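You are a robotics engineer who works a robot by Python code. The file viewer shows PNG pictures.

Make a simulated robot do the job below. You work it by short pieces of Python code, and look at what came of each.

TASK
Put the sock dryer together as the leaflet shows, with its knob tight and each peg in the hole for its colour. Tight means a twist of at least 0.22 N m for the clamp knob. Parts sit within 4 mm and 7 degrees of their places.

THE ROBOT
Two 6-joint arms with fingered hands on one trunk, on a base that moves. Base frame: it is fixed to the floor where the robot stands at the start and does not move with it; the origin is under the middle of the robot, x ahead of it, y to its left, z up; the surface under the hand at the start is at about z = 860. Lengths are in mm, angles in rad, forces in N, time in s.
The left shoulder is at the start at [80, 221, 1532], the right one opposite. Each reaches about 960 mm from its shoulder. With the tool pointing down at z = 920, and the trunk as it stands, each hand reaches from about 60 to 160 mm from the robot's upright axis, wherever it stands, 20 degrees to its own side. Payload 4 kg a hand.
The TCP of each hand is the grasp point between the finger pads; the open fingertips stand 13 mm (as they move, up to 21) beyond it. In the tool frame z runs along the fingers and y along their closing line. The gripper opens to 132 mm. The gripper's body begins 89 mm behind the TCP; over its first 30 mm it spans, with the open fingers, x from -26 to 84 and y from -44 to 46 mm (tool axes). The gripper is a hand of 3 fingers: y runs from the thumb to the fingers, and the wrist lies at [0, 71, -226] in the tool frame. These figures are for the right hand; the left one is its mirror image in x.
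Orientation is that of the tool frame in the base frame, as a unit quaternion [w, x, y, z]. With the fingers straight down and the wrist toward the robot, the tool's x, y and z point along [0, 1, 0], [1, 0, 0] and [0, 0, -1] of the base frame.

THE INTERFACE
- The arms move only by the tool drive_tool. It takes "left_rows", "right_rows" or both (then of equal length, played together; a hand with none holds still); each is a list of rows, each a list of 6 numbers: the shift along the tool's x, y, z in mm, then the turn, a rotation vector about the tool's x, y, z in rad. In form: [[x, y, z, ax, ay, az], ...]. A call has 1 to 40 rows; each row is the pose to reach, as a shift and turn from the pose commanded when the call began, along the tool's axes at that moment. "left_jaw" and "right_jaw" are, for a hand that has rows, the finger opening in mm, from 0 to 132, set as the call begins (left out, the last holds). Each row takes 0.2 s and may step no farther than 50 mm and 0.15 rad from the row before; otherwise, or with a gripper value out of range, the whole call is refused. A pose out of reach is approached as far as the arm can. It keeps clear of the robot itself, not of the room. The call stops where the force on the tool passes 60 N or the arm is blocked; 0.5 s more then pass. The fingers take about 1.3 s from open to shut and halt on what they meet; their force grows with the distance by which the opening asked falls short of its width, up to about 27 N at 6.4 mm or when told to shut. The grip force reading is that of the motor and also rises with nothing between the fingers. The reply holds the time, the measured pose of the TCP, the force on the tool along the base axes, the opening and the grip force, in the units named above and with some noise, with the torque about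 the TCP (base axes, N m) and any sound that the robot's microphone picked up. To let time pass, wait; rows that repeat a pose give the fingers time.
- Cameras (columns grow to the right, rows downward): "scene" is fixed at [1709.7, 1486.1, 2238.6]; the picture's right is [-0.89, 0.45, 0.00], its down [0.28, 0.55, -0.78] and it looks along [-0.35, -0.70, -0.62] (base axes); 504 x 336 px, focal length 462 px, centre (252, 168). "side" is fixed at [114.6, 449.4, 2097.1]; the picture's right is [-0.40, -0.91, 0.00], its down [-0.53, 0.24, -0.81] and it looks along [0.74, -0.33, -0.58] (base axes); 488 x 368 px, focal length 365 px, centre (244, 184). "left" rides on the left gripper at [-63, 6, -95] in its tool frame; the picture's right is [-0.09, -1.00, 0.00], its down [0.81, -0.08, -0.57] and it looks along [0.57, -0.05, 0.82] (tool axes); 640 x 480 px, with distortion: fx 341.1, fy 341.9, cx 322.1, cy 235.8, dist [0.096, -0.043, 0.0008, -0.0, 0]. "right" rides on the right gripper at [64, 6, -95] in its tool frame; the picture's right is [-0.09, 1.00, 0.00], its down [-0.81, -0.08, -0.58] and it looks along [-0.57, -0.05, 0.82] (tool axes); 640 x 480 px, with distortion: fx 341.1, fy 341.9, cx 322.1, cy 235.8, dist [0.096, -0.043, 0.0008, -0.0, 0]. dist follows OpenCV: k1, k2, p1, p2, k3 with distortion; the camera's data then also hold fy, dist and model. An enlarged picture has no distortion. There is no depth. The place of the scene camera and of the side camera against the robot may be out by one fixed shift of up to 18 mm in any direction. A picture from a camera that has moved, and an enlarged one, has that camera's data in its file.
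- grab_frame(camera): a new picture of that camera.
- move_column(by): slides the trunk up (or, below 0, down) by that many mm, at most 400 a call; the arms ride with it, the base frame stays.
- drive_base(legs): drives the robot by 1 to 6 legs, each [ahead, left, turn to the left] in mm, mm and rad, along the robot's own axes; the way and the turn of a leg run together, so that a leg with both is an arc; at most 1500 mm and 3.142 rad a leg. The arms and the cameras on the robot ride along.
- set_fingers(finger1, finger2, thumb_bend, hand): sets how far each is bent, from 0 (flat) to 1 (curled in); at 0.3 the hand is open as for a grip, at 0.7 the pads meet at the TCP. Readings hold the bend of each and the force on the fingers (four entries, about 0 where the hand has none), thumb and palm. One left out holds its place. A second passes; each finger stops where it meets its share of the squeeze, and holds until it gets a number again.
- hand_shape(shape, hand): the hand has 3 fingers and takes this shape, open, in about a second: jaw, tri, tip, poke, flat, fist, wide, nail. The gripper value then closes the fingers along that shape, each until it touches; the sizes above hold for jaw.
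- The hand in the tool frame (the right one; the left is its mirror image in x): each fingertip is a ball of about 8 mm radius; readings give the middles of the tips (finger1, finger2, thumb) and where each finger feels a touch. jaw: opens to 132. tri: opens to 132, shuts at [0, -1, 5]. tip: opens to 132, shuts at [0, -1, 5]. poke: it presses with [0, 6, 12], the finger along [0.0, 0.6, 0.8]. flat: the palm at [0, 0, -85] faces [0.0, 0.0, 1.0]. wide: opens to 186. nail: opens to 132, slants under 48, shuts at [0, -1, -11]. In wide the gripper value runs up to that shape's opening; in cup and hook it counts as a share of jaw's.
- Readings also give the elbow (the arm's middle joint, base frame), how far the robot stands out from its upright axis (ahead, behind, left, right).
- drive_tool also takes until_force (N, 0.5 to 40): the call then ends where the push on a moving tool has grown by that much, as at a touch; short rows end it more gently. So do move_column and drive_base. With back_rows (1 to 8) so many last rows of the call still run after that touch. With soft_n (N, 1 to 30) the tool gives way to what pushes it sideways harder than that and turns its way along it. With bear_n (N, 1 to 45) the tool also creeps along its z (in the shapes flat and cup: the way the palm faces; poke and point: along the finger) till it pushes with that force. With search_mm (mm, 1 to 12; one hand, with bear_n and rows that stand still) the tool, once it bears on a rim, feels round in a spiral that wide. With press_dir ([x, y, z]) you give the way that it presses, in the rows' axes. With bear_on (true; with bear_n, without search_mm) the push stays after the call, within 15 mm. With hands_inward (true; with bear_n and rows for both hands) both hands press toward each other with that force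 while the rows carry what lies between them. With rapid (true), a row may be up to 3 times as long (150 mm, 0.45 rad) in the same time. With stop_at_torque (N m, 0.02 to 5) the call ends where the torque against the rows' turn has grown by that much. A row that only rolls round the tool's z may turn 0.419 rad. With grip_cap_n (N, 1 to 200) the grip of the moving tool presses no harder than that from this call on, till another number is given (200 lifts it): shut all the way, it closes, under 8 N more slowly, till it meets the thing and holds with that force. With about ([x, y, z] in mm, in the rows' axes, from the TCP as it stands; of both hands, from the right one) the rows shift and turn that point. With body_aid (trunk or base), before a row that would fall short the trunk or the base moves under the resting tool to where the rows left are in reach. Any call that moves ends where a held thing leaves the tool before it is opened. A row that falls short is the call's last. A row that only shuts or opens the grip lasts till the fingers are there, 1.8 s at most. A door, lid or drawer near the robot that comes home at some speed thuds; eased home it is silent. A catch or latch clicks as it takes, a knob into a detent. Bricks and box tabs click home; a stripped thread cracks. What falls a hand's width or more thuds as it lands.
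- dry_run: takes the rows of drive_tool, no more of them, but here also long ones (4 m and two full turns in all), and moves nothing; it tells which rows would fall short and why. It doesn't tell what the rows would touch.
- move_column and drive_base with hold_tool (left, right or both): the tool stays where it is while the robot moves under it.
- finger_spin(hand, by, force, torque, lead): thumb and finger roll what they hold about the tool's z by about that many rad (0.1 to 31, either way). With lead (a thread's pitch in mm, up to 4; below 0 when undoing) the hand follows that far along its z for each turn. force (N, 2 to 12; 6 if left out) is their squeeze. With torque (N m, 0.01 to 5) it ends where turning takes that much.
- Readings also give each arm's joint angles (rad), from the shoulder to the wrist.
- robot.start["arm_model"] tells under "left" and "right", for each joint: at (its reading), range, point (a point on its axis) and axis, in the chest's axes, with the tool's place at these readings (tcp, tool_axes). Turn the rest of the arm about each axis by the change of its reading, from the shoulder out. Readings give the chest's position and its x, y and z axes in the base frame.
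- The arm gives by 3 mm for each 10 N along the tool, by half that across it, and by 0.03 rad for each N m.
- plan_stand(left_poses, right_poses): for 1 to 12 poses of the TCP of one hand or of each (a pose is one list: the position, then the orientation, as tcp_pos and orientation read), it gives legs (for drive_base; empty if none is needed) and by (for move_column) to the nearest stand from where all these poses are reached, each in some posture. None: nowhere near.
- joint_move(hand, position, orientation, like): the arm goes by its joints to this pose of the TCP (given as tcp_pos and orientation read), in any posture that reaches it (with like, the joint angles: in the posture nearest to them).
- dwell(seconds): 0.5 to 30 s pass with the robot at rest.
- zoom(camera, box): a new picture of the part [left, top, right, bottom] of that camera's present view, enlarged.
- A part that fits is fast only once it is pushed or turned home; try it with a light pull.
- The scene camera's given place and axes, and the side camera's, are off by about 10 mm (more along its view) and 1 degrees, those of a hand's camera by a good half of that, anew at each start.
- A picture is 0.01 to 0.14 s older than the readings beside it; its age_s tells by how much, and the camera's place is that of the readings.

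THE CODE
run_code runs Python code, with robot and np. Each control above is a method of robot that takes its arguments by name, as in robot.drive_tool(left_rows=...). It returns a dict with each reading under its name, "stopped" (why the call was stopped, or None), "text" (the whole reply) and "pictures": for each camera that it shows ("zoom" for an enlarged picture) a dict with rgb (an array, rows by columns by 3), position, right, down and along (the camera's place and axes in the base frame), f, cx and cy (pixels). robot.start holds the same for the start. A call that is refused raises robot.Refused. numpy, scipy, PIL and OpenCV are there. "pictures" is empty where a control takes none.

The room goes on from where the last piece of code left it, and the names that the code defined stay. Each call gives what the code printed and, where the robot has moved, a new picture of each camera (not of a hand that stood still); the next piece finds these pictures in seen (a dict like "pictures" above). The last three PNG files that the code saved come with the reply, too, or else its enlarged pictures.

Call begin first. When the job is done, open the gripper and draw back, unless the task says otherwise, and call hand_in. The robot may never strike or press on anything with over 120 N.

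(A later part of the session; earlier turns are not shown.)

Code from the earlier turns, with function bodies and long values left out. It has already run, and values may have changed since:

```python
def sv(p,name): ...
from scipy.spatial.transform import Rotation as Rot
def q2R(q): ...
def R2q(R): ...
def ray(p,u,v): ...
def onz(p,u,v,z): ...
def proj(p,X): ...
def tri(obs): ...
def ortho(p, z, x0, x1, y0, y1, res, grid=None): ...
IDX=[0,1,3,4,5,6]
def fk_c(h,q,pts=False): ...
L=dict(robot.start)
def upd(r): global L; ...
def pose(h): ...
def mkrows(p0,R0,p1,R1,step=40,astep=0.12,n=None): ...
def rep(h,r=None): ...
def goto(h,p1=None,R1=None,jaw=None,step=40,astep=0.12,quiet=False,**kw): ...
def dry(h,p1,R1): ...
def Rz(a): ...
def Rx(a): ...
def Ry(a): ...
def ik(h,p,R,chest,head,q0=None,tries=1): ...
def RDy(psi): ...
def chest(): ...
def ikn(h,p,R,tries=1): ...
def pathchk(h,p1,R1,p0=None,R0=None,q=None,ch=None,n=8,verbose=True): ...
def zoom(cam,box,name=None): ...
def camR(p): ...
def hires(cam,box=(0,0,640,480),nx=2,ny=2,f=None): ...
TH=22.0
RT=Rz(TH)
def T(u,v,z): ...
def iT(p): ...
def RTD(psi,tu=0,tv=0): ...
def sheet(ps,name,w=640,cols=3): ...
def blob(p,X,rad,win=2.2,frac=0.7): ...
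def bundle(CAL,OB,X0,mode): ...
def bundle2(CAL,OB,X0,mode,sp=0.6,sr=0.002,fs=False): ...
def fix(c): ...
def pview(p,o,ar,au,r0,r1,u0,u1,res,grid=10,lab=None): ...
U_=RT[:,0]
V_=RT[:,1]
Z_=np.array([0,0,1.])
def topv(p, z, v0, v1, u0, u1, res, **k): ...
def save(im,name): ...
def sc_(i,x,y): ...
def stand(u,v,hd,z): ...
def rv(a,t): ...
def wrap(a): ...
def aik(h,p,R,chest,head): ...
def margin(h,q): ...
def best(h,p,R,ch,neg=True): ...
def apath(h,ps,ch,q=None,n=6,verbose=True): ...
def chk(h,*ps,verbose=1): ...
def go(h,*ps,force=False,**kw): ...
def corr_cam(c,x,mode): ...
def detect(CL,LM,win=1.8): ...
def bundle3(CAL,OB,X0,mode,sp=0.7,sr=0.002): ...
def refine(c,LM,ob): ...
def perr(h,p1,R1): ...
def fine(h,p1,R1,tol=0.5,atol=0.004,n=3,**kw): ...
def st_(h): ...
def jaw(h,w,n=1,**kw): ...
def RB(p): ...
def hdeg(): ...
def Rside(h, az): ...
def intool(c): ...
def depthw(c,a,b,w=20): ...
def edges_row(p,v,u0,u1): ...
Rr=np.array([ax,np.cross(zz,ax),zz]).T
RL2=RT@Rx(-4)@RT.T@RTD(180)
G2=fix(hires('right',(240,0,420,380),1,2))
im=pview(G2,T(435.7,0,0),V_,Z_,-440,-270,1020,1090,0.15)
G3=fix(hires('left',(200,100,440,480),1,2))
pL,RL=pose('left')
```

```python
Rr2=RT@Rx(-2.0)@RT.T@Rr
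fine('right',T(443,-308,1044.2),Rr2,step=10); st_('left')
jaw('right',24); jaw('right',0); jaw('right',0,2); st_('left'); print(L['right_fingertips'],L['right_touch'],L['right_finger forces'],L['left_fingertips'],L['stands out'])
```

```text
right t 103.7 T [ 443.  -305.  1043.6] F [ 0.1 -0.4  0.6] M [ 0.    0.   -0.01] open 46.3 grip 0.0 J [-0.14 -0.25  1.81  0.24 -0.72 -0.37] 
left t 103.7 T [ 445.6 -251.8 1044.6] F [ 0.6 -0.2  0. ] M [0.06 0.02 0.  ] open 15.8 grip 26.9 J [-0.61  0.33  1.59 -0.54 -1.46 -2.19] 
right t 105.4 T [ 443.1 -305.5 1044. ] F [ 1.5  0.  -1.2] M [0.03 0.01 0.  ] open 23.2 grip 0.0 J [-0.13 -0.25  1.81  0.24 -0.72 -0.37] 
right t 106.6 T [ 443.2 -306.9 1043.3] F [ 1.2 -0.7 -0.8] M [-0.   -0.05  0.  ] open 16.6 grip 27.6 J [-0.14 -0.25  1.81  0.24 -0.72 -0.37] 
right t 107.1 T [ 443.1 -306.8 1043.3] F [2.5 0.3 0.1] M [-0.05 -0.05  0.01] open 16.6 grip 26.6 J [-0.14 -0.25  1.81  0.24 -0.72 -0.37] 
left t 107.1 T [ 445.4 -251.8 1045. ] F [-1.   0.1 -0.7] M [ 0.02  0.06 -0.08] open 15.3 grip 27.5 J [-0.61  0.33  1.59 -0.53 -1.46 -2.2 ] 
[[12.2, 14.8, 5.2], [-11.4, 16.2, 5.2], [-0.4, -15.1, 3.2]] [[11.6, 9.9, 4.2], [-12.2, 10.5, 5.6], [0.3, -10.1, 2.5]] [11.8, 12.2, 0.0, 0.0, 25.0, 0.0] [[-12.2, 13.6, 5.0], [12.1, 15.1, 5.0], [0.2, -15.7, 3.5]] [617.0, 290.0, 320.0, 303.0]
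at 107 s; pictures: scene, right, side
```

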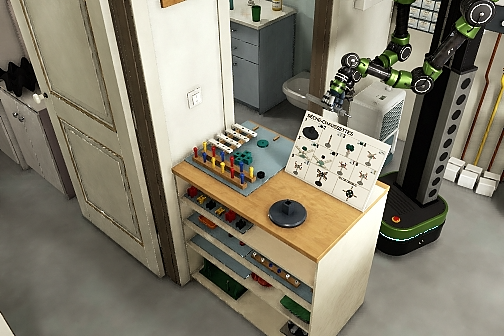

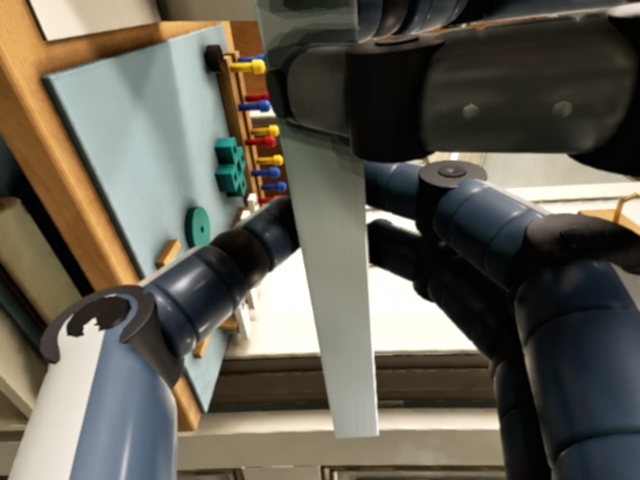

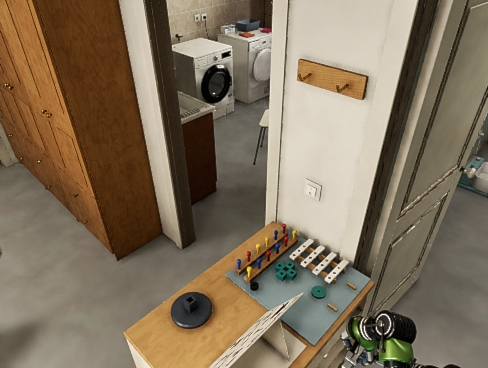

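```python
sc2=seen['scene']
save(np.hstack([topv(sc2,0,-800,1400,-1200,1800,4,grid=250,lab=250),topv(sc2,900,-800,1400,-1200,1800,4,grid=250,lab=250)]),'a.png')
print(iT([*L['robot x, y, heading'][:2],0]),hdeg())
```

```text
[-56.57    3.334   0.   ] 0.17188733853924698
at 107 s; pictures: a.png
```

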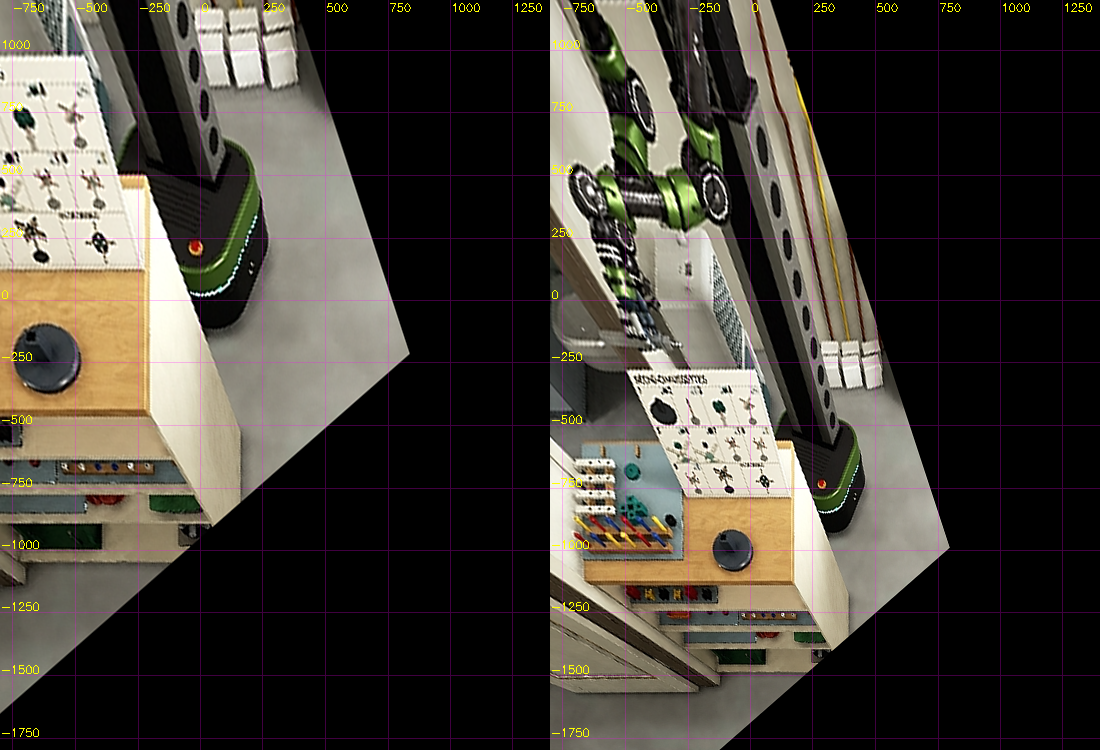

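```python
def rpose():
    x,y,hd=L['robot x, y, heading']; t=iT([x,y,0]); return np.array([t[0],t[1],np.degrees(wrap(hd-np.radians(TH)))])
def drive_to(u,v,hd=None,**kw):
    u0,v0,h0=rpose(); d=Rz(-h0)@np.array([u-u0,v-v0,0])
    if hd is None: leg=[d[0],d[1],0]
    else: leg=[0,0,float(wrap(np.radians(hd-h0)))]
    r=upd(robot.drive_base(legs=[[float(x) for x in leg]],**kw)); print('robot',rpose().round(1),r['stopped'],'stands out',L['stands out']); return r
def turn(a):
    r=upd(robot.drive_base(legs=[[0,0,float(np.radians(a))]])); print('robot',rpose().round(1),r['stopped']); return r
drive_to(-110,20); print(L['left_fingertips'],L['right_fingertips'])
turn(150); st_('left'); st_('right')
pl=robot.grab_frame(camera='left')['pictures']['left']
save(topv(pl,0,-300,1500,-900,1200,3,grid=250,lab=250),'a.png')
```

```text
robot [-110.3   20.4  -21.9] None stands out [619.0, 290.0, 320.0, 302.0]
[[-12.2, 13.6, 5.0], [12.1, 15.1, 5.0], [0.2, -15.7, 3.5]] [[12.2, 14.8, 5.2], [-12.4, 15.2, 4.9], [0.3, -15.6, 3.4]]
robot [-104.7   16.7  127.8] None
left t 115.4 T [-406.5  490.5 1044.7] F [ 0.1  0.4 -0.3] M [-0.05  0.02 -0.01] open 15.2 grip 26.3 J [-0.61  0.33  1.59 -0.54 -1.46 -2.2 ] 
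right t 115.4 T [-378.4  536.  1044.4] F [-0.7 -0.5 -0.8] M [ 0.02  0.03 -0.03] open 16.7 grip 27.0 J [-0.14 -0.25  1.81  0.24 -0.72 -0.37]
at 115 s; pictures: scene, right, left, side, a.png
```

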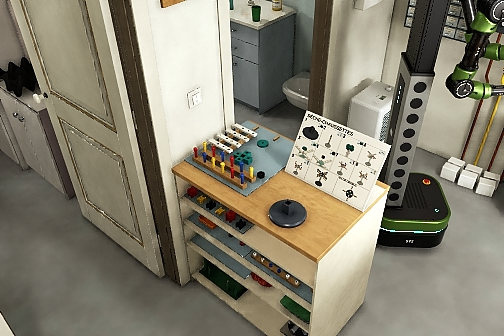

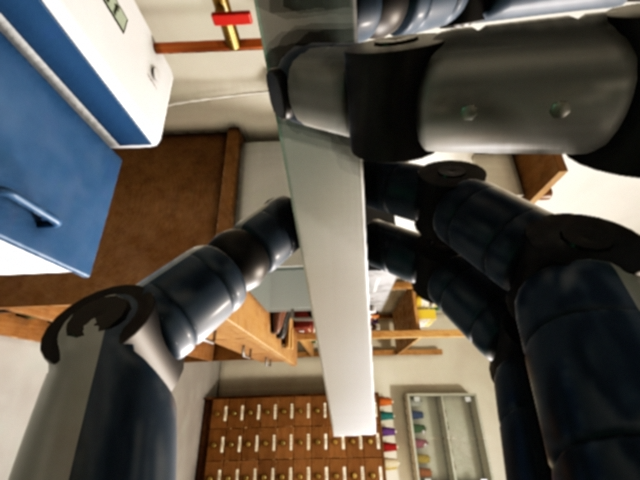

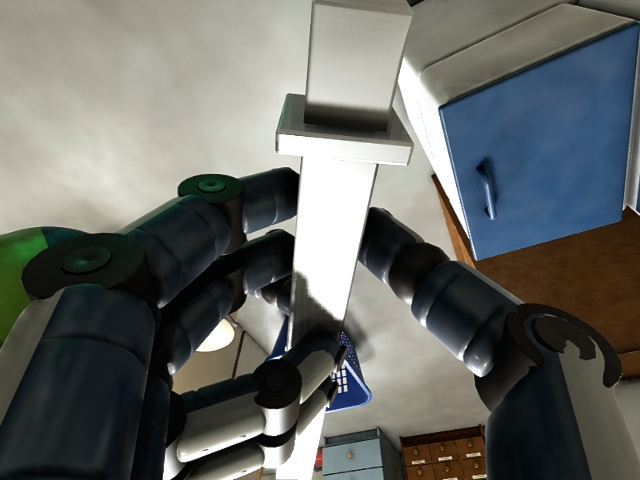

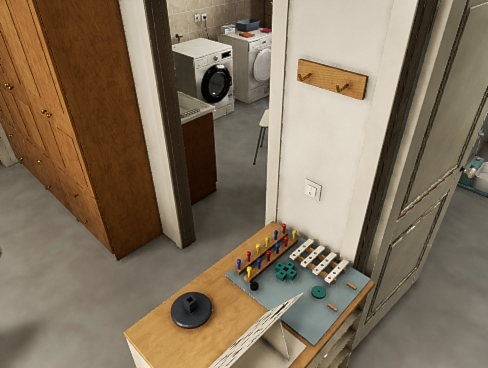

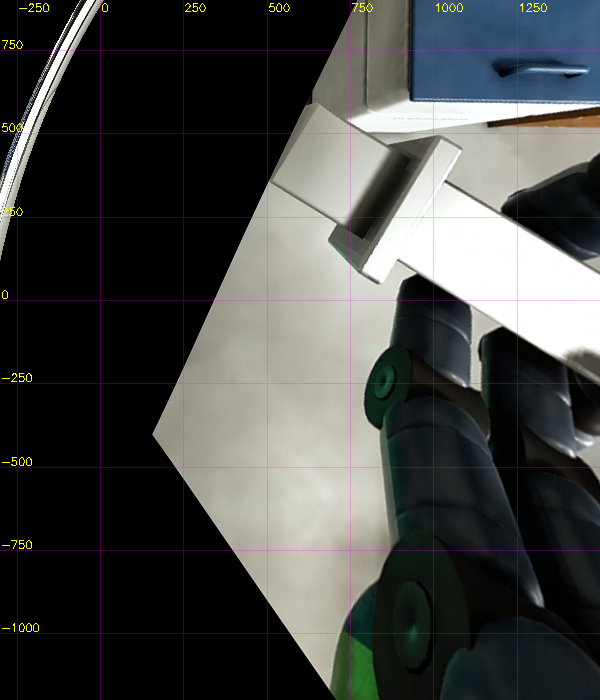

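```python
turn(-rpose()[2]); 
r=drive_to(-90,560)
if not r['stopped']:
    if abs(rpose()[2])>0.7: turn(-rpose()[2])
    r=drive_to(500,560)
print(L['left_fingertips'],L['right_fingertips'])
```

```text
robot [-104.6   16.1   -1.9] None
robot [-96.3 553.2  -0.7] None stands out [617.0, 290.0, 325.0, 297.0]
robot [502.5 552.5  -2.1] None stands out [618.0, 290.0, 320.0, 303.0]
[[-11.6, 13.4, 4.1], [12.0, 13.2, 5.2], [0.2, -15.7, 3.5]] [[11.8, 14.9, 3.6], [-11.9, 15.3, 3.8], [0.3, -15.6, 3.4]]
at 128 s; pictures: scene, right, left, side
```

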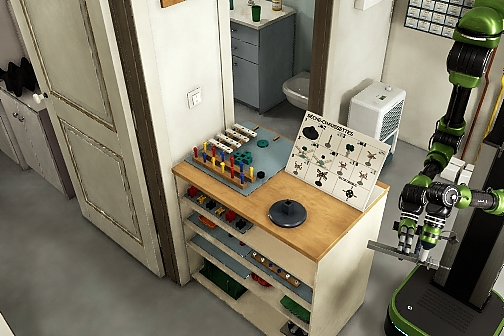

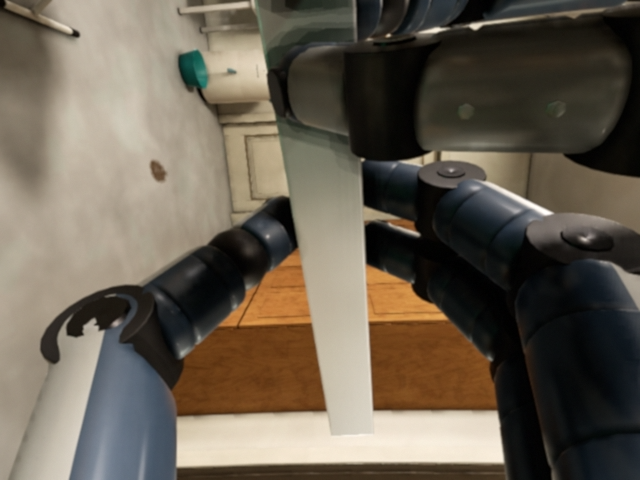

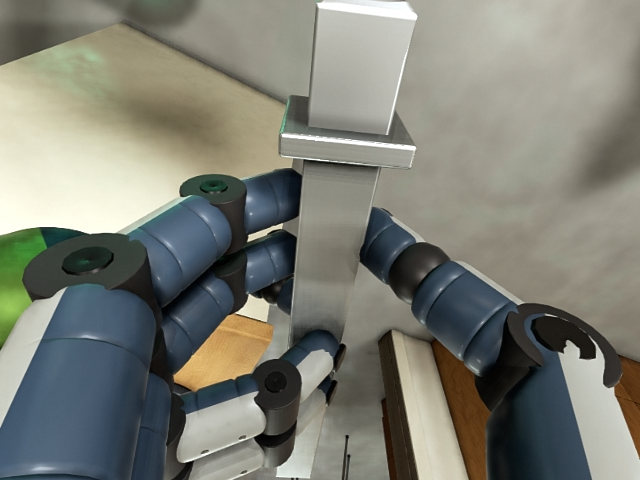

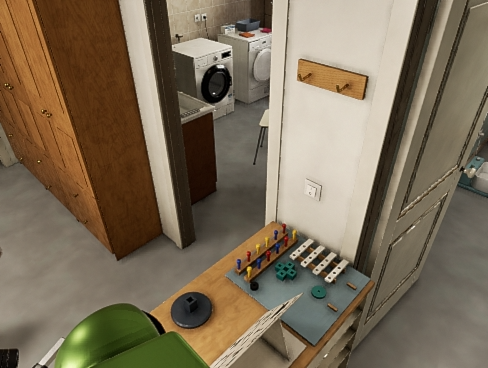

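```python
r=drive_to(1600,560)
if not r['stopped']: r=drive_to(1640,380)
if not r['stopped']: r=turn(-90)
if not r['stopped']: r=turn(-(180+rpose()[2]))
if not r['stopped']: r=drive_to(1720,-100)
print(L['left_fingertips'],L['right_fingertips']); st_('left'); st_('right')
```

```text
robot [1623.5  574.     0. ] None stands out [616.0, 290.0, 320.0, 303.0]
robot [1637.8  384.    -0.2] None stands out [617.0, 290.0, 321.0, 301.0]
robot [1632.9  387.   -93.3] None
robot [1638.1  388.2 -179. ] None
robot [1720.9 -116.2 -179. ] None stands out [617.0, 290.0, 317.0, 305.0]
[[-11.6, 13.4, 4.1], [12.5, 13.0, 3.5], [0.2, -15.7, 3.5]] [[11.8, 14.9, 3.6], [-11.9, 15.3, 3.8], [0.3, -15.6, 3.4]]
left t 149.3 T [1162.5  -76.2 1044.5] F [-0.1  0.6 -1.3] M [-0.07  0.01  0.01] open 15.2 grip 26.8 J [-0.61  0.33  1.59 -0.54 -1.46 -2.19] 
right t 149.3 T [1143.1  -24.4 1042.5] F [-0.2  0.6  0.6] M [-0.04 -0.06  0.05] open 17.0 grip 26.7 J [-0.13 -0.25  1.81  0.24 -0.72 -0.37]
at 149 s; pictures: scene, right, left, side
```

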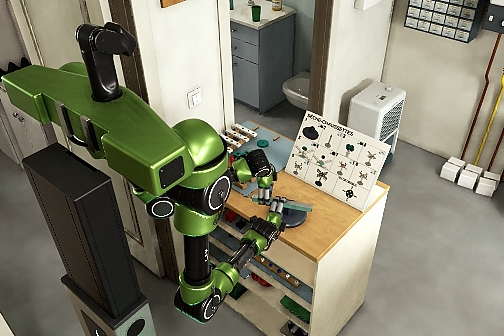

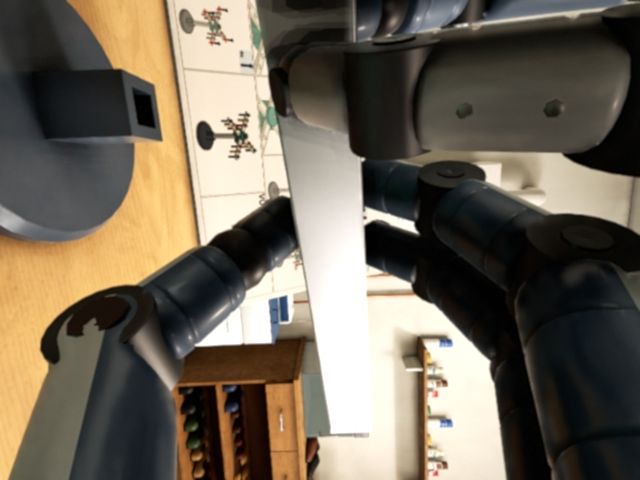

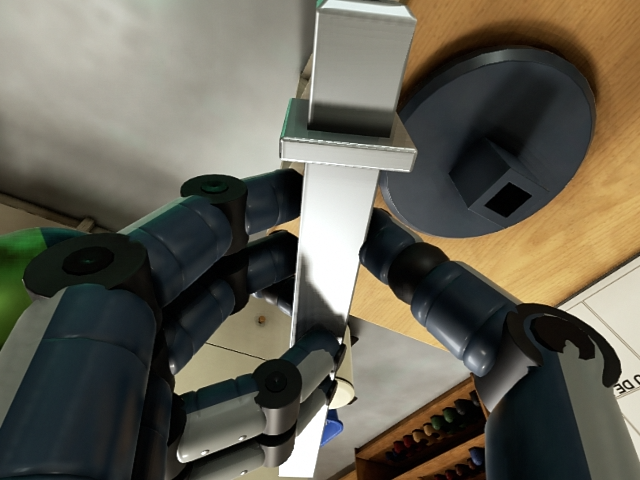

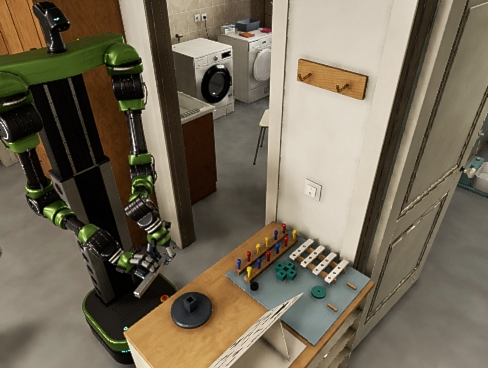

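```python
B1=fix(zoom('left',[440,120,570,240])|{'cam':'left','pose':pose('left')}); B2=fix(zoom('right',[20,50,180,170])|{'cam':'right','pose':pose('right')})
save(np.hstack([B1['rgb'],B2['rgb']]),'a.png')
```

```text
at 149 s; pictures: a.png
```

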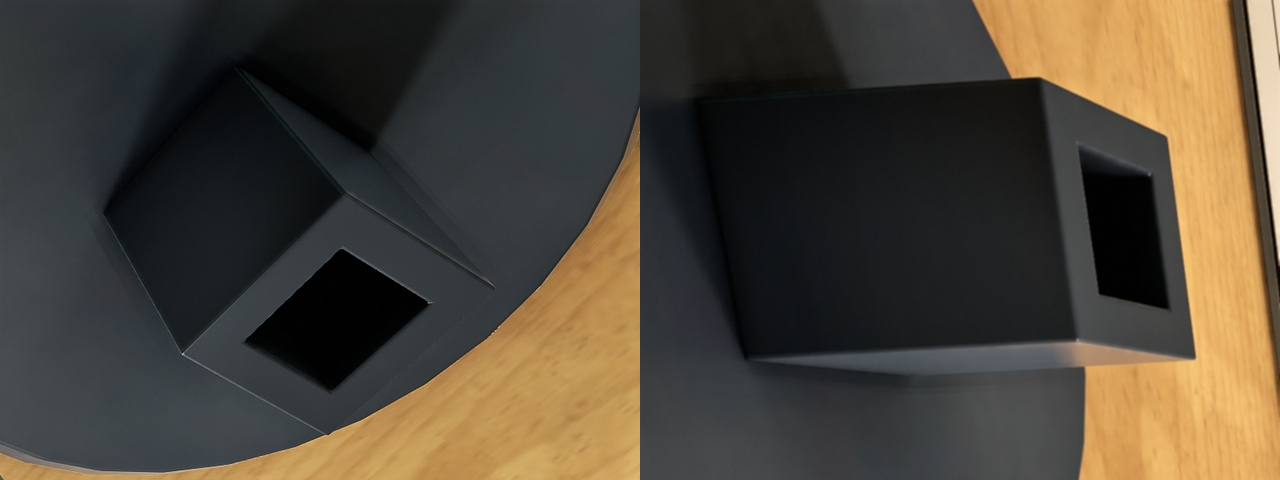

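```python
cs=[((345,192),(1042,78)),((494,287),(1167,137)),((329,434),(1195,358)),((182,353),(1079,340)),((343,248),(1077,142)),((431,303),(1152,174)),((331,390),(1170,310)),((245,342),(1099,294)),((237,66),(697,98)),((104,212),(745,359))]
Q=[]
for a,b in cs:
    X,e=tri([(B1,*a),(B2,b[0]-640,b[1])]); Q.append(iT(X)); print(iT(X),e)
Q=np.array(Q)
def sqfit(Q):
    c=Q.mean(0); z=(Q[:,0]-c[0])+1j*(Q[:,1]-c[1]); a=np.degrees(np.angle(-(z**4).sum())/4); return c.round(2),round(a,2),round(np.abs(z).mean()*2**.5,2)
print(sqfit(Q[:4]),sqfit(Q[4:8]))
```

```text
[1042.215 -100.129  930.317] [0.1, 0.1]
[1007.191  -99.318  930.23 ] [0.1, 0.1]
[1006.77   -64.011  929.428] [0.1, 0.1]
[1042.404  -64.628  929.665] [0.1, 0.1]
[1034.767  -92.938  930.08 ] [0.2, 0.2]
[1013.82   -92.295  930.159] [0.0, 0.0]
[1014.313  -71.274  929.949] [0.2, 0.2]
[1034.84   -71.657  929.749] [0.0, 0.0]
[1041.368 -100.366  879.889] [0.5, 0.5]
[1041.371  -64.652  878.699] [0.2, 0.2]
(array([1024.64,  -82.02,  929.91]), np.float64(-0.49), np.float64(35.37)) (array([1024.44,  -82.04,  929.98]), np.float64(-1.1), np.float64(20.95))
at 149 s; pictures: none, as the robot has not moved
```

```python
SOCK=np.array([1024.5,-82.0,930.0]); SYAW=-0.7
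r=drive_to(1560,-240)
jaw('left',50); jaw('left',50,2); st_('right'); print(L['right_fingertips'],L['right_touch'])
pL,RL=pose('left')
go('left',(pL+[0,0,70],RL),step=15)
Rins=Rside('right',TH+180+SYAW)
for z in (1100,1050,990): print([(q[IDX].round(2),round(margin('right',q),2)) for q in aik('right',T(1028,-82,z),Rins,*chest())])
chk('right',(T(1028,-82,1110),Rins),verbose=2)
```

```text
robot [1558.9 -241.4 -178.9] None stands out [616.0, 290.0, 319.0, 303.0]
left t 153.2 T [1002.6 -203.  1045.1] F [-0.   0.2  0. ] M [-0.02 -0.01  0.  ] open 49.9 grip 0.1 J [-0.61  0.33  1.59 -0.54 -1.46 -2.19] 
left t 153.7 T [1002.4 -202.9 1045.1] F [ 0.3 -0.3 -0.6] M [0.   0.   0.03] open 50.1 grip 0.2 J [-0.61  0.33  1.59 -0.54 -1.46 -2.19] 
right t 153.7 T [ 981.8 -152.5 1043.4] F [ 0.  -0.2 -1.1] M [0.   0.03 0.  ] open 16.3 grip 27.2 J [-0.13 -0.25  1.81  0.24 -0.72 -0.37] 
[[11.6, 12.8, 4.4], [-11.8, 13.6, 2.8], [-0.3, -16.3, 4.2]] [[11.1, 7.4, 3.6], [-12.0, 8.9, 4.0], [0.4, -11.9, 3.8]]
left t 155.2 pos [1005.9, 187.7, 1113.4] q [-0.032, 0.385, 0.922, 0.013] F [-0.8, -0.2, -0.1] T [0.02, -0.03, 0.02] open 50.1 grip 0.0 J [-0.613, 0.391, 0.0, 1.71, -0.534, -1.614, -2.285]  
[(array([ 0.06, -0.41,  1.87, -1.46,  0.73,  2.99]), np.float64(0.01)), (array([ 0.06, -0.41,  1.87,  1.69, -0.73, -0.15]), np.float64(0.7))]
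[(array([ 0.06, -0.37,  1.69, -1.31,  0.76,  2.78]), np.float64(0.22)), (array([ 0.06, -0.37,  1.69,  1.84, -0.76, -0.36]), np.float64(0.78))]
[(array([ 0.06, -0.3 ,  1.45, -1.14,  0.82,  2.55]), np.float64(0.45)), (array([ 0.06, -0.3 ,  1.45,  2.  , -0.82, -0.59]), np.float64(0.85))]
0.0 [-0.14 -0.24  1.79  0.24 -0.72 -0.37] 0.78
0.17 [-0.08 -0.27  1.81  0.52 -0.73 -0.38] 0.76
0.33 [-0.03 -0.29  1.82  0.78 -0.74 -0.37] 0.74
0.5 [ 0.01 -0.32  1.84  1.02 -0.76 -0.33] 0.73
0.67 [ 0.04 -0.35  1.85  1.24 -0.76 -0.27] 0.71
0.83 [ 0.05 -0.38  1.87  1.45 -0.76 -0.2 ] 0.69
1.0 [ 0.06 -0.41  1.9   1.65 -0.73 -0.11] 0.66
at 155 s; pictures: scene, right, left, side
```

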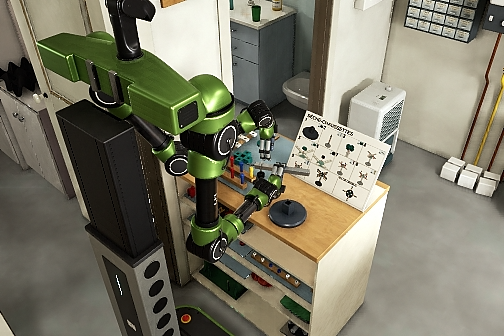

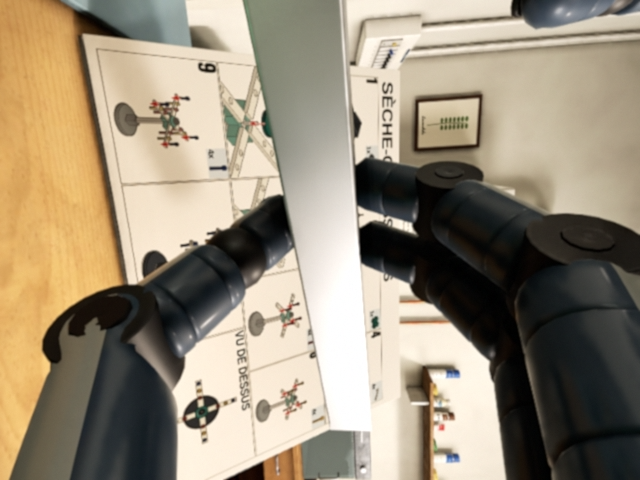

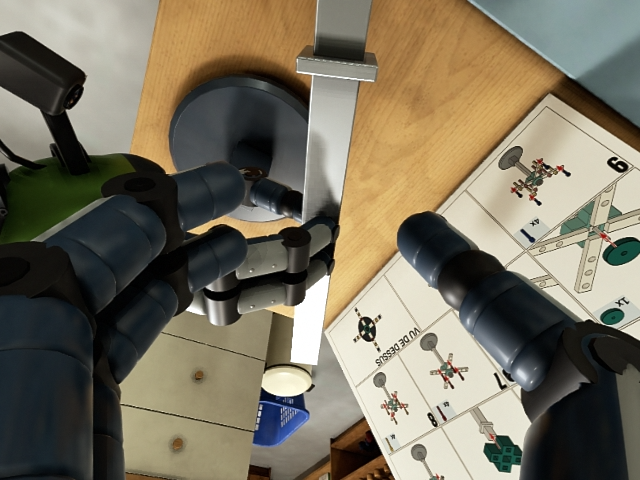

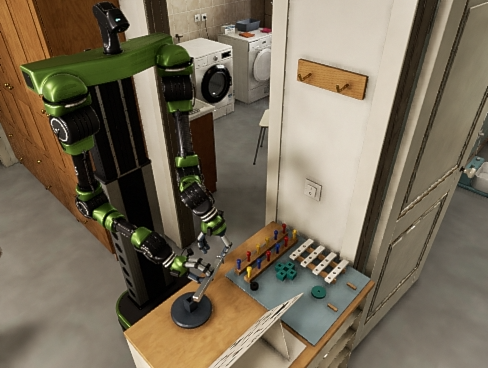

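```python
go('left',(T(1030,-360,1130),RTD(0)@np.eye(3)),force=False) if chk('left',(T(1030,-360,1130),RTD(0)))>0 else None
print(RT.T@pose('left')[1])
```

```text
[-0.28  0.19  2.05 -0.17 -1.56 -2.94] 0.07
left t 156.9 pos [1092.1, 50.9, 1132.7] q [0.002, 0.558, 0.83, -0.002] F [0.1, 0.2, 0.7] T [0.0, -0.01, 0.02] open 50.1 grip 0.1 J [-0.29, 0.187, 0.0, 2.075, -0.176, -1.581, -2.934]  
[[-0.003  1.    -0.001]
 [ 1.     0.003 -0.006]
 [-0.006 -0.001 -1.   ]]
at 157 s; pictures: scene, left, side
```

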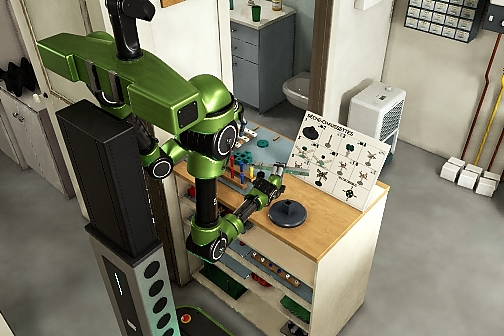

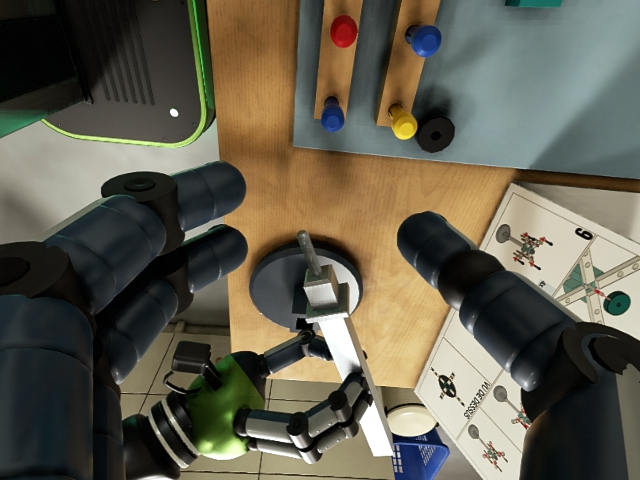

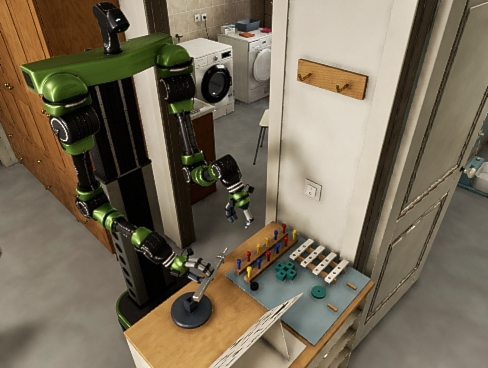

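```python
fine('right',T(1028,-82,1078),Rins,step=20,astep=0.08,n=0); upd(robot.dwell(seconds=0.5)); st_('right'); print(L['right_fingertips'],L['right_touch'])
```

```text
right t 161.6 T [1029.4  -81.  1078.8] F [-0.1  0.2 -2.3] M [ 0.01 -0.02  0.01] open 16.9 grip 26.8 J [ 0.07 -0.4   1.81  1.75 -0.76 -0.25] 
right t 162.1 T [1029.2  -80.9 1078.7] F [-0.   0.8 -0.5] M [ 0.01 -0.    0.03] open 16.9 grip 27.1 J [ 0.07 -0.4   1.81  1.75 -0.76 -0.25] 
[[11.7, 15.4, 4.2], [-11.9, 14.4, 4.3], [0.2, -15.4, 3.6]] [[10.8, 10.4, 5.2], [-13.0, 9.7, 3.3], [0.1, -10.7, 3.6]]
at 162 s; pictures: scene, right, side
```

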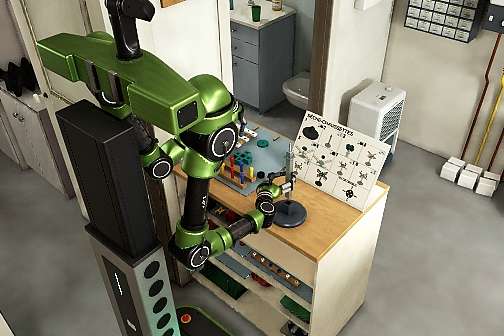

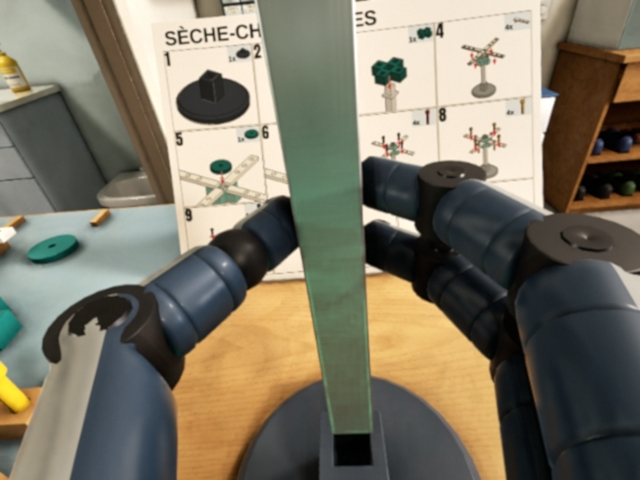

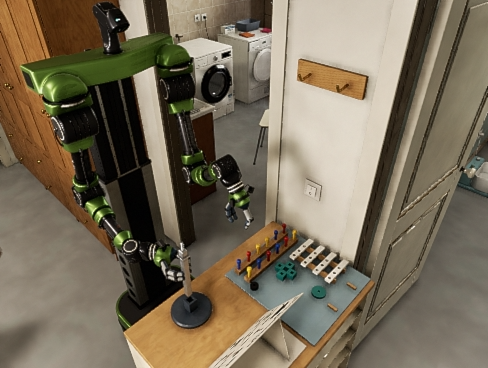

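```python
Rv=RT@Rx(30)@RT.T@RTD(0)
print(RT.T@Rv)
ps=[(T(1030,-240,1040),Rv)]
if chk('left',*ps,verbose=1)>0: go('left',*ps)
upd(robot.dwell(seconds=0.5))
```

```text
[[-0.     1.     0.   ]
 [ 0.866 -0.     0.5  ]
 [ 0.5    0.    -0.866]]
[-0.3   0.07  1.81  0.22 -1.07 -2.69] 0.07
left t 163.7 pos [1044.8, 167.3, 1040.3] q [-0.213, 0.54, 0.801, 0.146] F [0.3, 0.3, 0.3] T [-0.01, 0.0, -0.03] open 50.4 grip 0.0 J [-0.314, 0.07, 0.0, 1.836, 0.206, -1.086, -2.67]
at 164 s; pictures: scene, left, side
```

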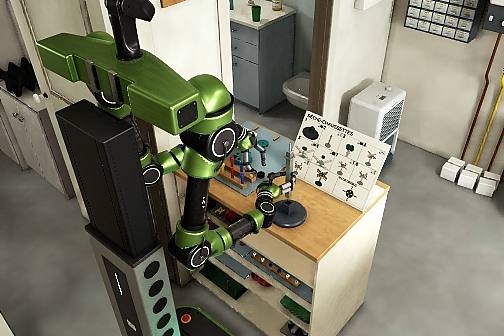

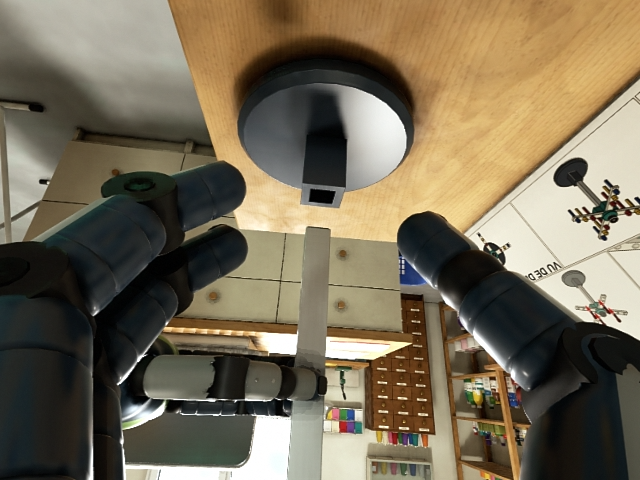

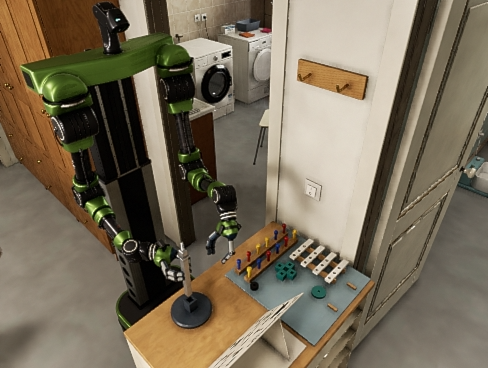

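```python
def zf(cam,box):
    z=zoom(cam,box); z['cam']=cam; z['pose']=pose(cam); return fix(z)
def postviews(z0=915,z1=1110,res=0.2):
    a=fix(hires('left',(250,160,390,480),1,2)); b=fix(hires('right',(250,130,430,480),1,2))
    ia=pview(a,T(0,SOCK[1]-10.3,0),U_,Z_,SOCK[0]-30,SOCK[0]+30,z0,z1,res,grid=5,lab=10)
    ib=pview(b,T(SOCK[0]+10.3,0,0),V_,Z_,SOCK[1]-30,SOCK[1]+30,z0,z1,res,grid=5,lab=10)
    return a,b,np.hstack([ia,ib])
a,b,im=postviews(); save(im,'a.png')
save(np.hstack([topv(c,930,SOCK[1]-25,SOCK[1]+25,SOCK[0]-25,SOCK[0]+25,0.1,grid=5,lab=10) for c in (a,b)]),'b.png')
```

```text
at 164 s; pictures: a.png, b.png
```

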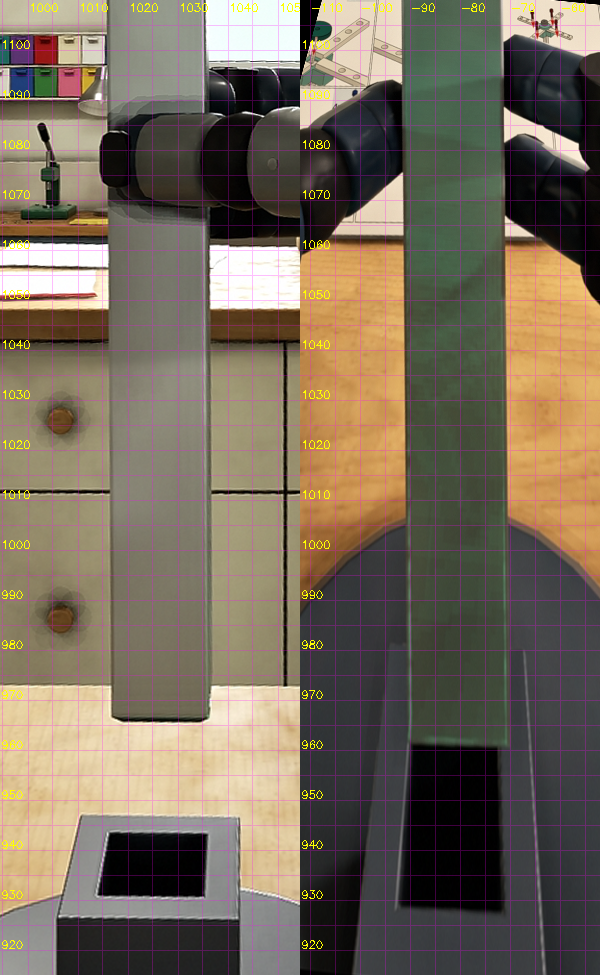

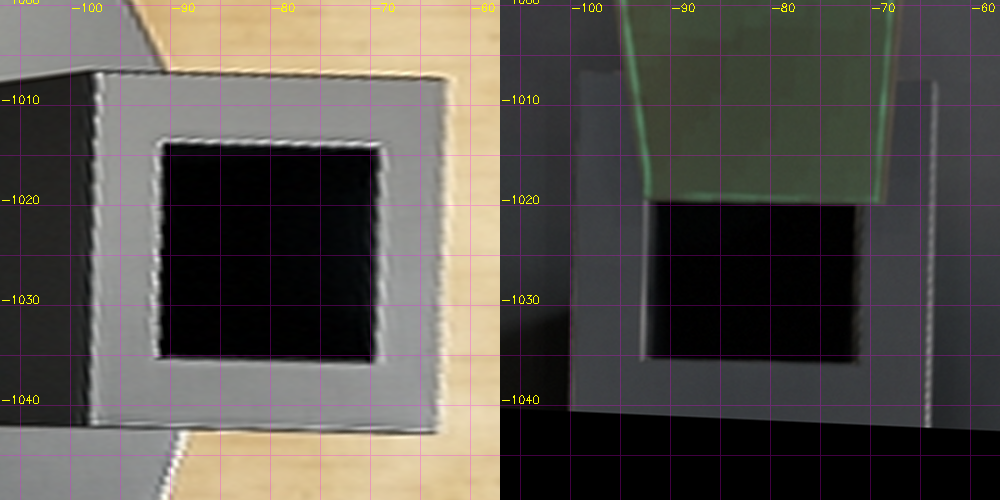

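```python
def rel(h,d=(0,0,0),rot=(0,0,0),step=10,astep=0.08,n=None,hold=0,about=None,quiet=False,jaw=None,**kw):
    p0,R0=pose(h); R1=RT@Rot.from_rotvec(np.radians(rot)).as_matrix()@RT.T@R0
    rows=mkrows(p0,R0,p0+RT@np.array(d,float),R1,step,astep,n); rows+= [rows[-1]]*hold
    a={h+'_rows':rows}; a.update(kw)
    if about is not None: a['about']=[float(x) for x in R0.T@(np.array(about)-p0)]
    if jaw is not None: a[h+'_jaw']=jaw
    r=upd(robot.drive_tool(**a))
    if not quiet: st_(h)
    return r
rel('right',(-1.25,-0.6,-30),(-0.5,0.4,0),step=8,hold=3)
a,b,im=postviews(915,1080); save(im,'a.png')
```

```text
right t 165.7 T [1027.9  -81.7 1048.1] F [-0.2 -0.  -1.4] M [-0.02 -0.    0.02] open 16.3 grip 26.8 J [ 0.07 -0.37  1.7   1.85 -0.78 -0.37]
at 166 s; pictures: scene, right, side, a.png
```

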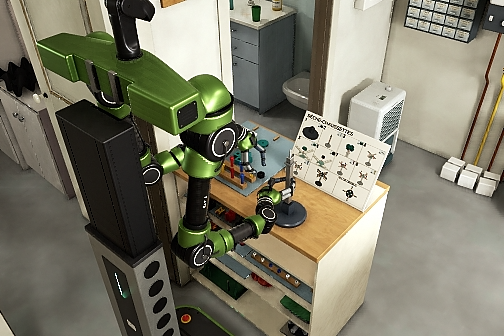

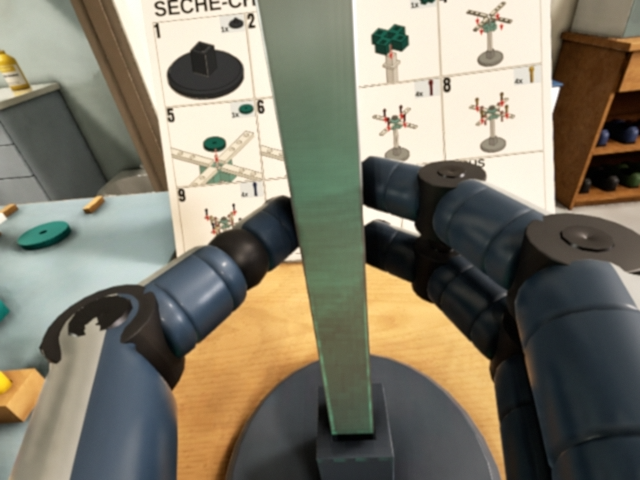

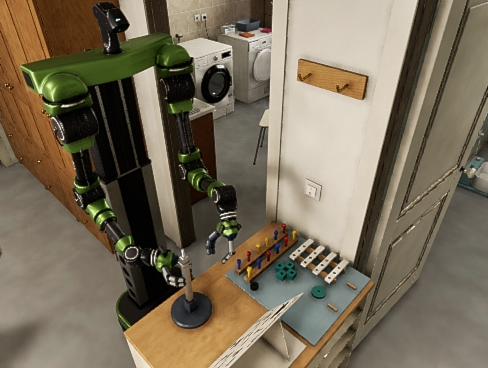

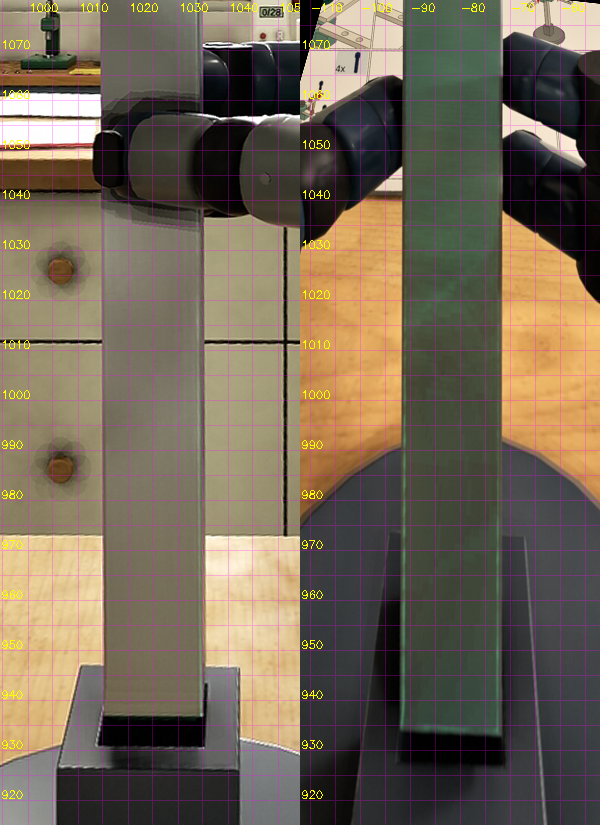

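```python
rel('right',(-0.3,0,-1),hold=1)
r=rel('right',(0,0,-68),step=2.5,until_force=7); print(r['text'][-400:])
```

```text
right t 166.2 T [1027.6  -82.  1048.2] F [-0.1 -0.4 -1.6] M [0.02 0.05 0.03] open 16.3 grip 27.0 J [ 0.07 -0.37  1.7   1.85 -0.77 -0.36] 
right t 171.7 T [1027.3  -81.8  995. ] F [-0.1  0.   3. ] M [ 0.01 -0.02  0.  ] open 16.3 grip 27.0 J [ 0.07 -0.31  1.48  1.99 -0.83 -0.57] stopped in row 25 (right hand): the force on the tool changed by as much as was asked; the commanded pose now lies on the row's line, as far along as the tool got
): [-785.0, 55.0]
robot x, y, heading: [1535.8, 360.1, -2.739]
stands out: [602.0, 290.0, 311.0, 303.0]
chest position: [1536.2, 358.4, 1533.6]
chest axes: [[-0.9198, -0.3923, -0.0017], [0.3923, -0.9198, 0.0003], [-0.0017, -0.0004, 1.0]]
stopped in row 25 (right hand): the force on the tool changed by as much as was asked; the commanded pose now lies on the row's line, as far along as the tool got
at 172 s; pictures: scene, right, side
```

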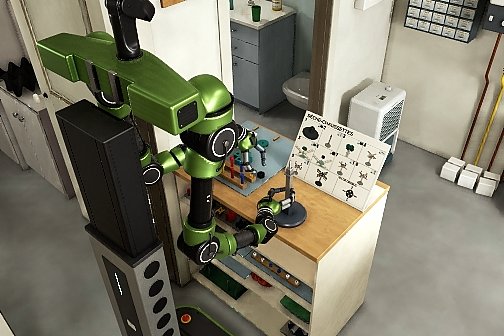

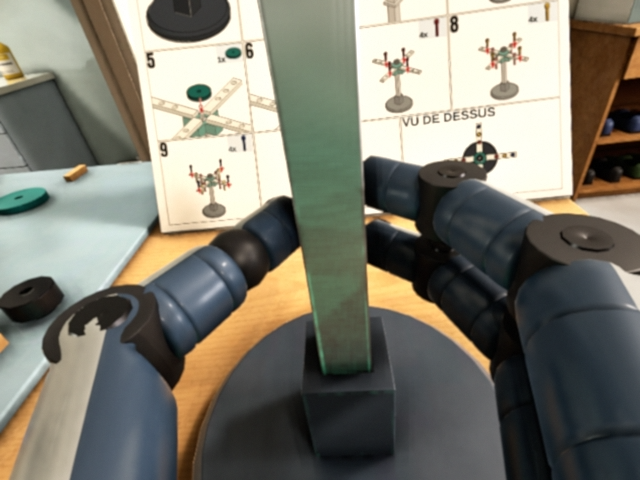

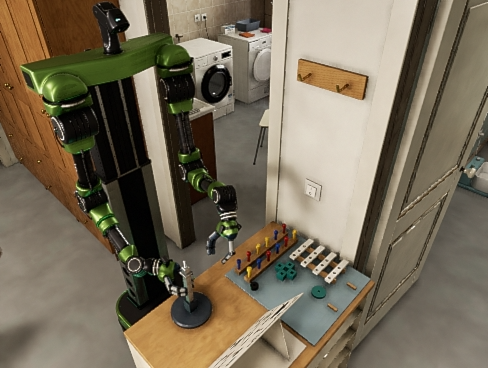

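```python
def mean(h,s=0.6):
    upd(robot.dwell(seconds=s)); p,R=pose(h); print(h,'T',iT(p).round(1),'meanF',iT(L[h+'_mean force']).round(2),'M',iT(L[h+'_ft_torque']).round(2))
def snd(r):
    for ln in r['text'].split('\n'):
        if any(w in ln.lower() for w in ('sound','click','heard','thud','crack')): print('SOUND:',ln)
for i in range(4):
    r=rel('right',(0,0,-1.0),hold=2,quiet=True); snd(r); mean('right'); print(L['right_fingertips'])
    if iT(L['right_mean force'])[2]>14: break
```

```text
right T [1028.2  -82.2  996. ] meanF [0.57 0.95 4.19] M [-0.01  0.   -0.01]
[[12.1, 14.2, 4.9], [-12.0, 15.0, 5.0], [-0.2, -15.8, 2.4]]
right T [1028.1  -82.   995.9] meanF [0.29 0.41 6.81] M [ 0.04  0.01 -0.03]
[[12.1, 14.2, 4.9], [-12.0, 15.0, 5.0], [-0.2, -15.8, 2.4]]
right T [1028.1  -82.   995.7] meanF [0.73 0.44 9.23] M [0.01 0.01 0.03]
[[12.1, 14.2, 4.9], [-12.0, 15.0, 5.0], [-0.2, -15.8, 2.4]]
right T [1028.   -82.   995.6] meanF [ 0.85  0.93 10.87] M [-0.    0.04 -0.03]
[[12.1, 14.2, 4.9], [-12.1, 15.1, 4.5], [-0.2, -15.8, 2.4]]
at 177 s; pictures: scene, side
```

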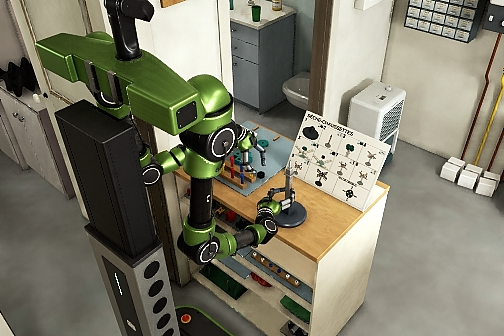

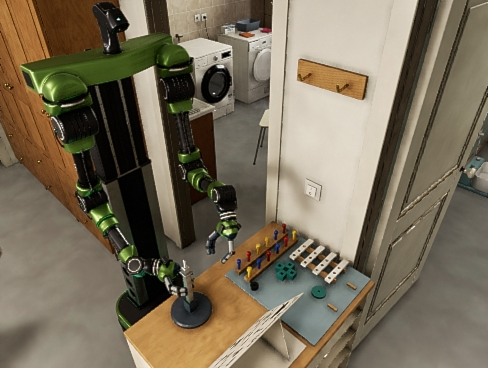

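```python
for i in range(3):
    r=rel('right',(0,0,-1.5),hold=2,quiet=True); snd(r); mean('right')
    if iT(L['right_mean force'])[2]>19: break
F=iT(L['right_mean force'])[2]
rel('right',(0,0,F/2.3),step=3,hold=2); mean('right')
go('left',(T(1030,-240,1130),Rv)); upd(robot.dwell(seconds=0.5))
a=fix(hires('left',(250,60,400,480),1,3))
save(pview(a,T(0,SOCK[1]-10.3,0),U_,Z_,SOCK[0]-40,SOCK[0]+40,870,1160,0.25,grid=5,lab=10),'a.png')
```

```text
right T [1028.   -82.   995.5] meanF [ 1.11  0.99 14.07] M [-0.04  0.05  0.01]
right T [1026.7  -82.9  994.8] meanF [ 1.43  2.   16.4 ] M [ 0.02 -0.01 -0.03]
right T [1026.6  -83.2  994.5] meanF [ 2.52  2.61 20.64] M [-0.02  0.05 -0.02]
right t 181.9 T [1027.3  -83.1  996.2] F [0.7 2.1 2.4] M [-0.    0.02 -0.03] open 16.2 grip 26.9 J [ 0.06 -0.31  1.48  2.   -0.82 -0.57] 
right T [1027.5  -83.2  996.2] meanF [0.49 1.3  2.57] M [ 0.04  0.02 -0.05]
left t 184.4 pos [1043.5, 163.8, 1130.0] q [-0.213, 0.54, 0.801, 0.146] F [0.3, 0.5, 0.4] T [-0.02, -0.01, 0.02] open 50.4 grip 0.1 J [-0.307, 0.155, 0.0, 2.009, 0.19, -1.34, -2.623]
at 185 s; pictures: scene, left, side, a.png
```

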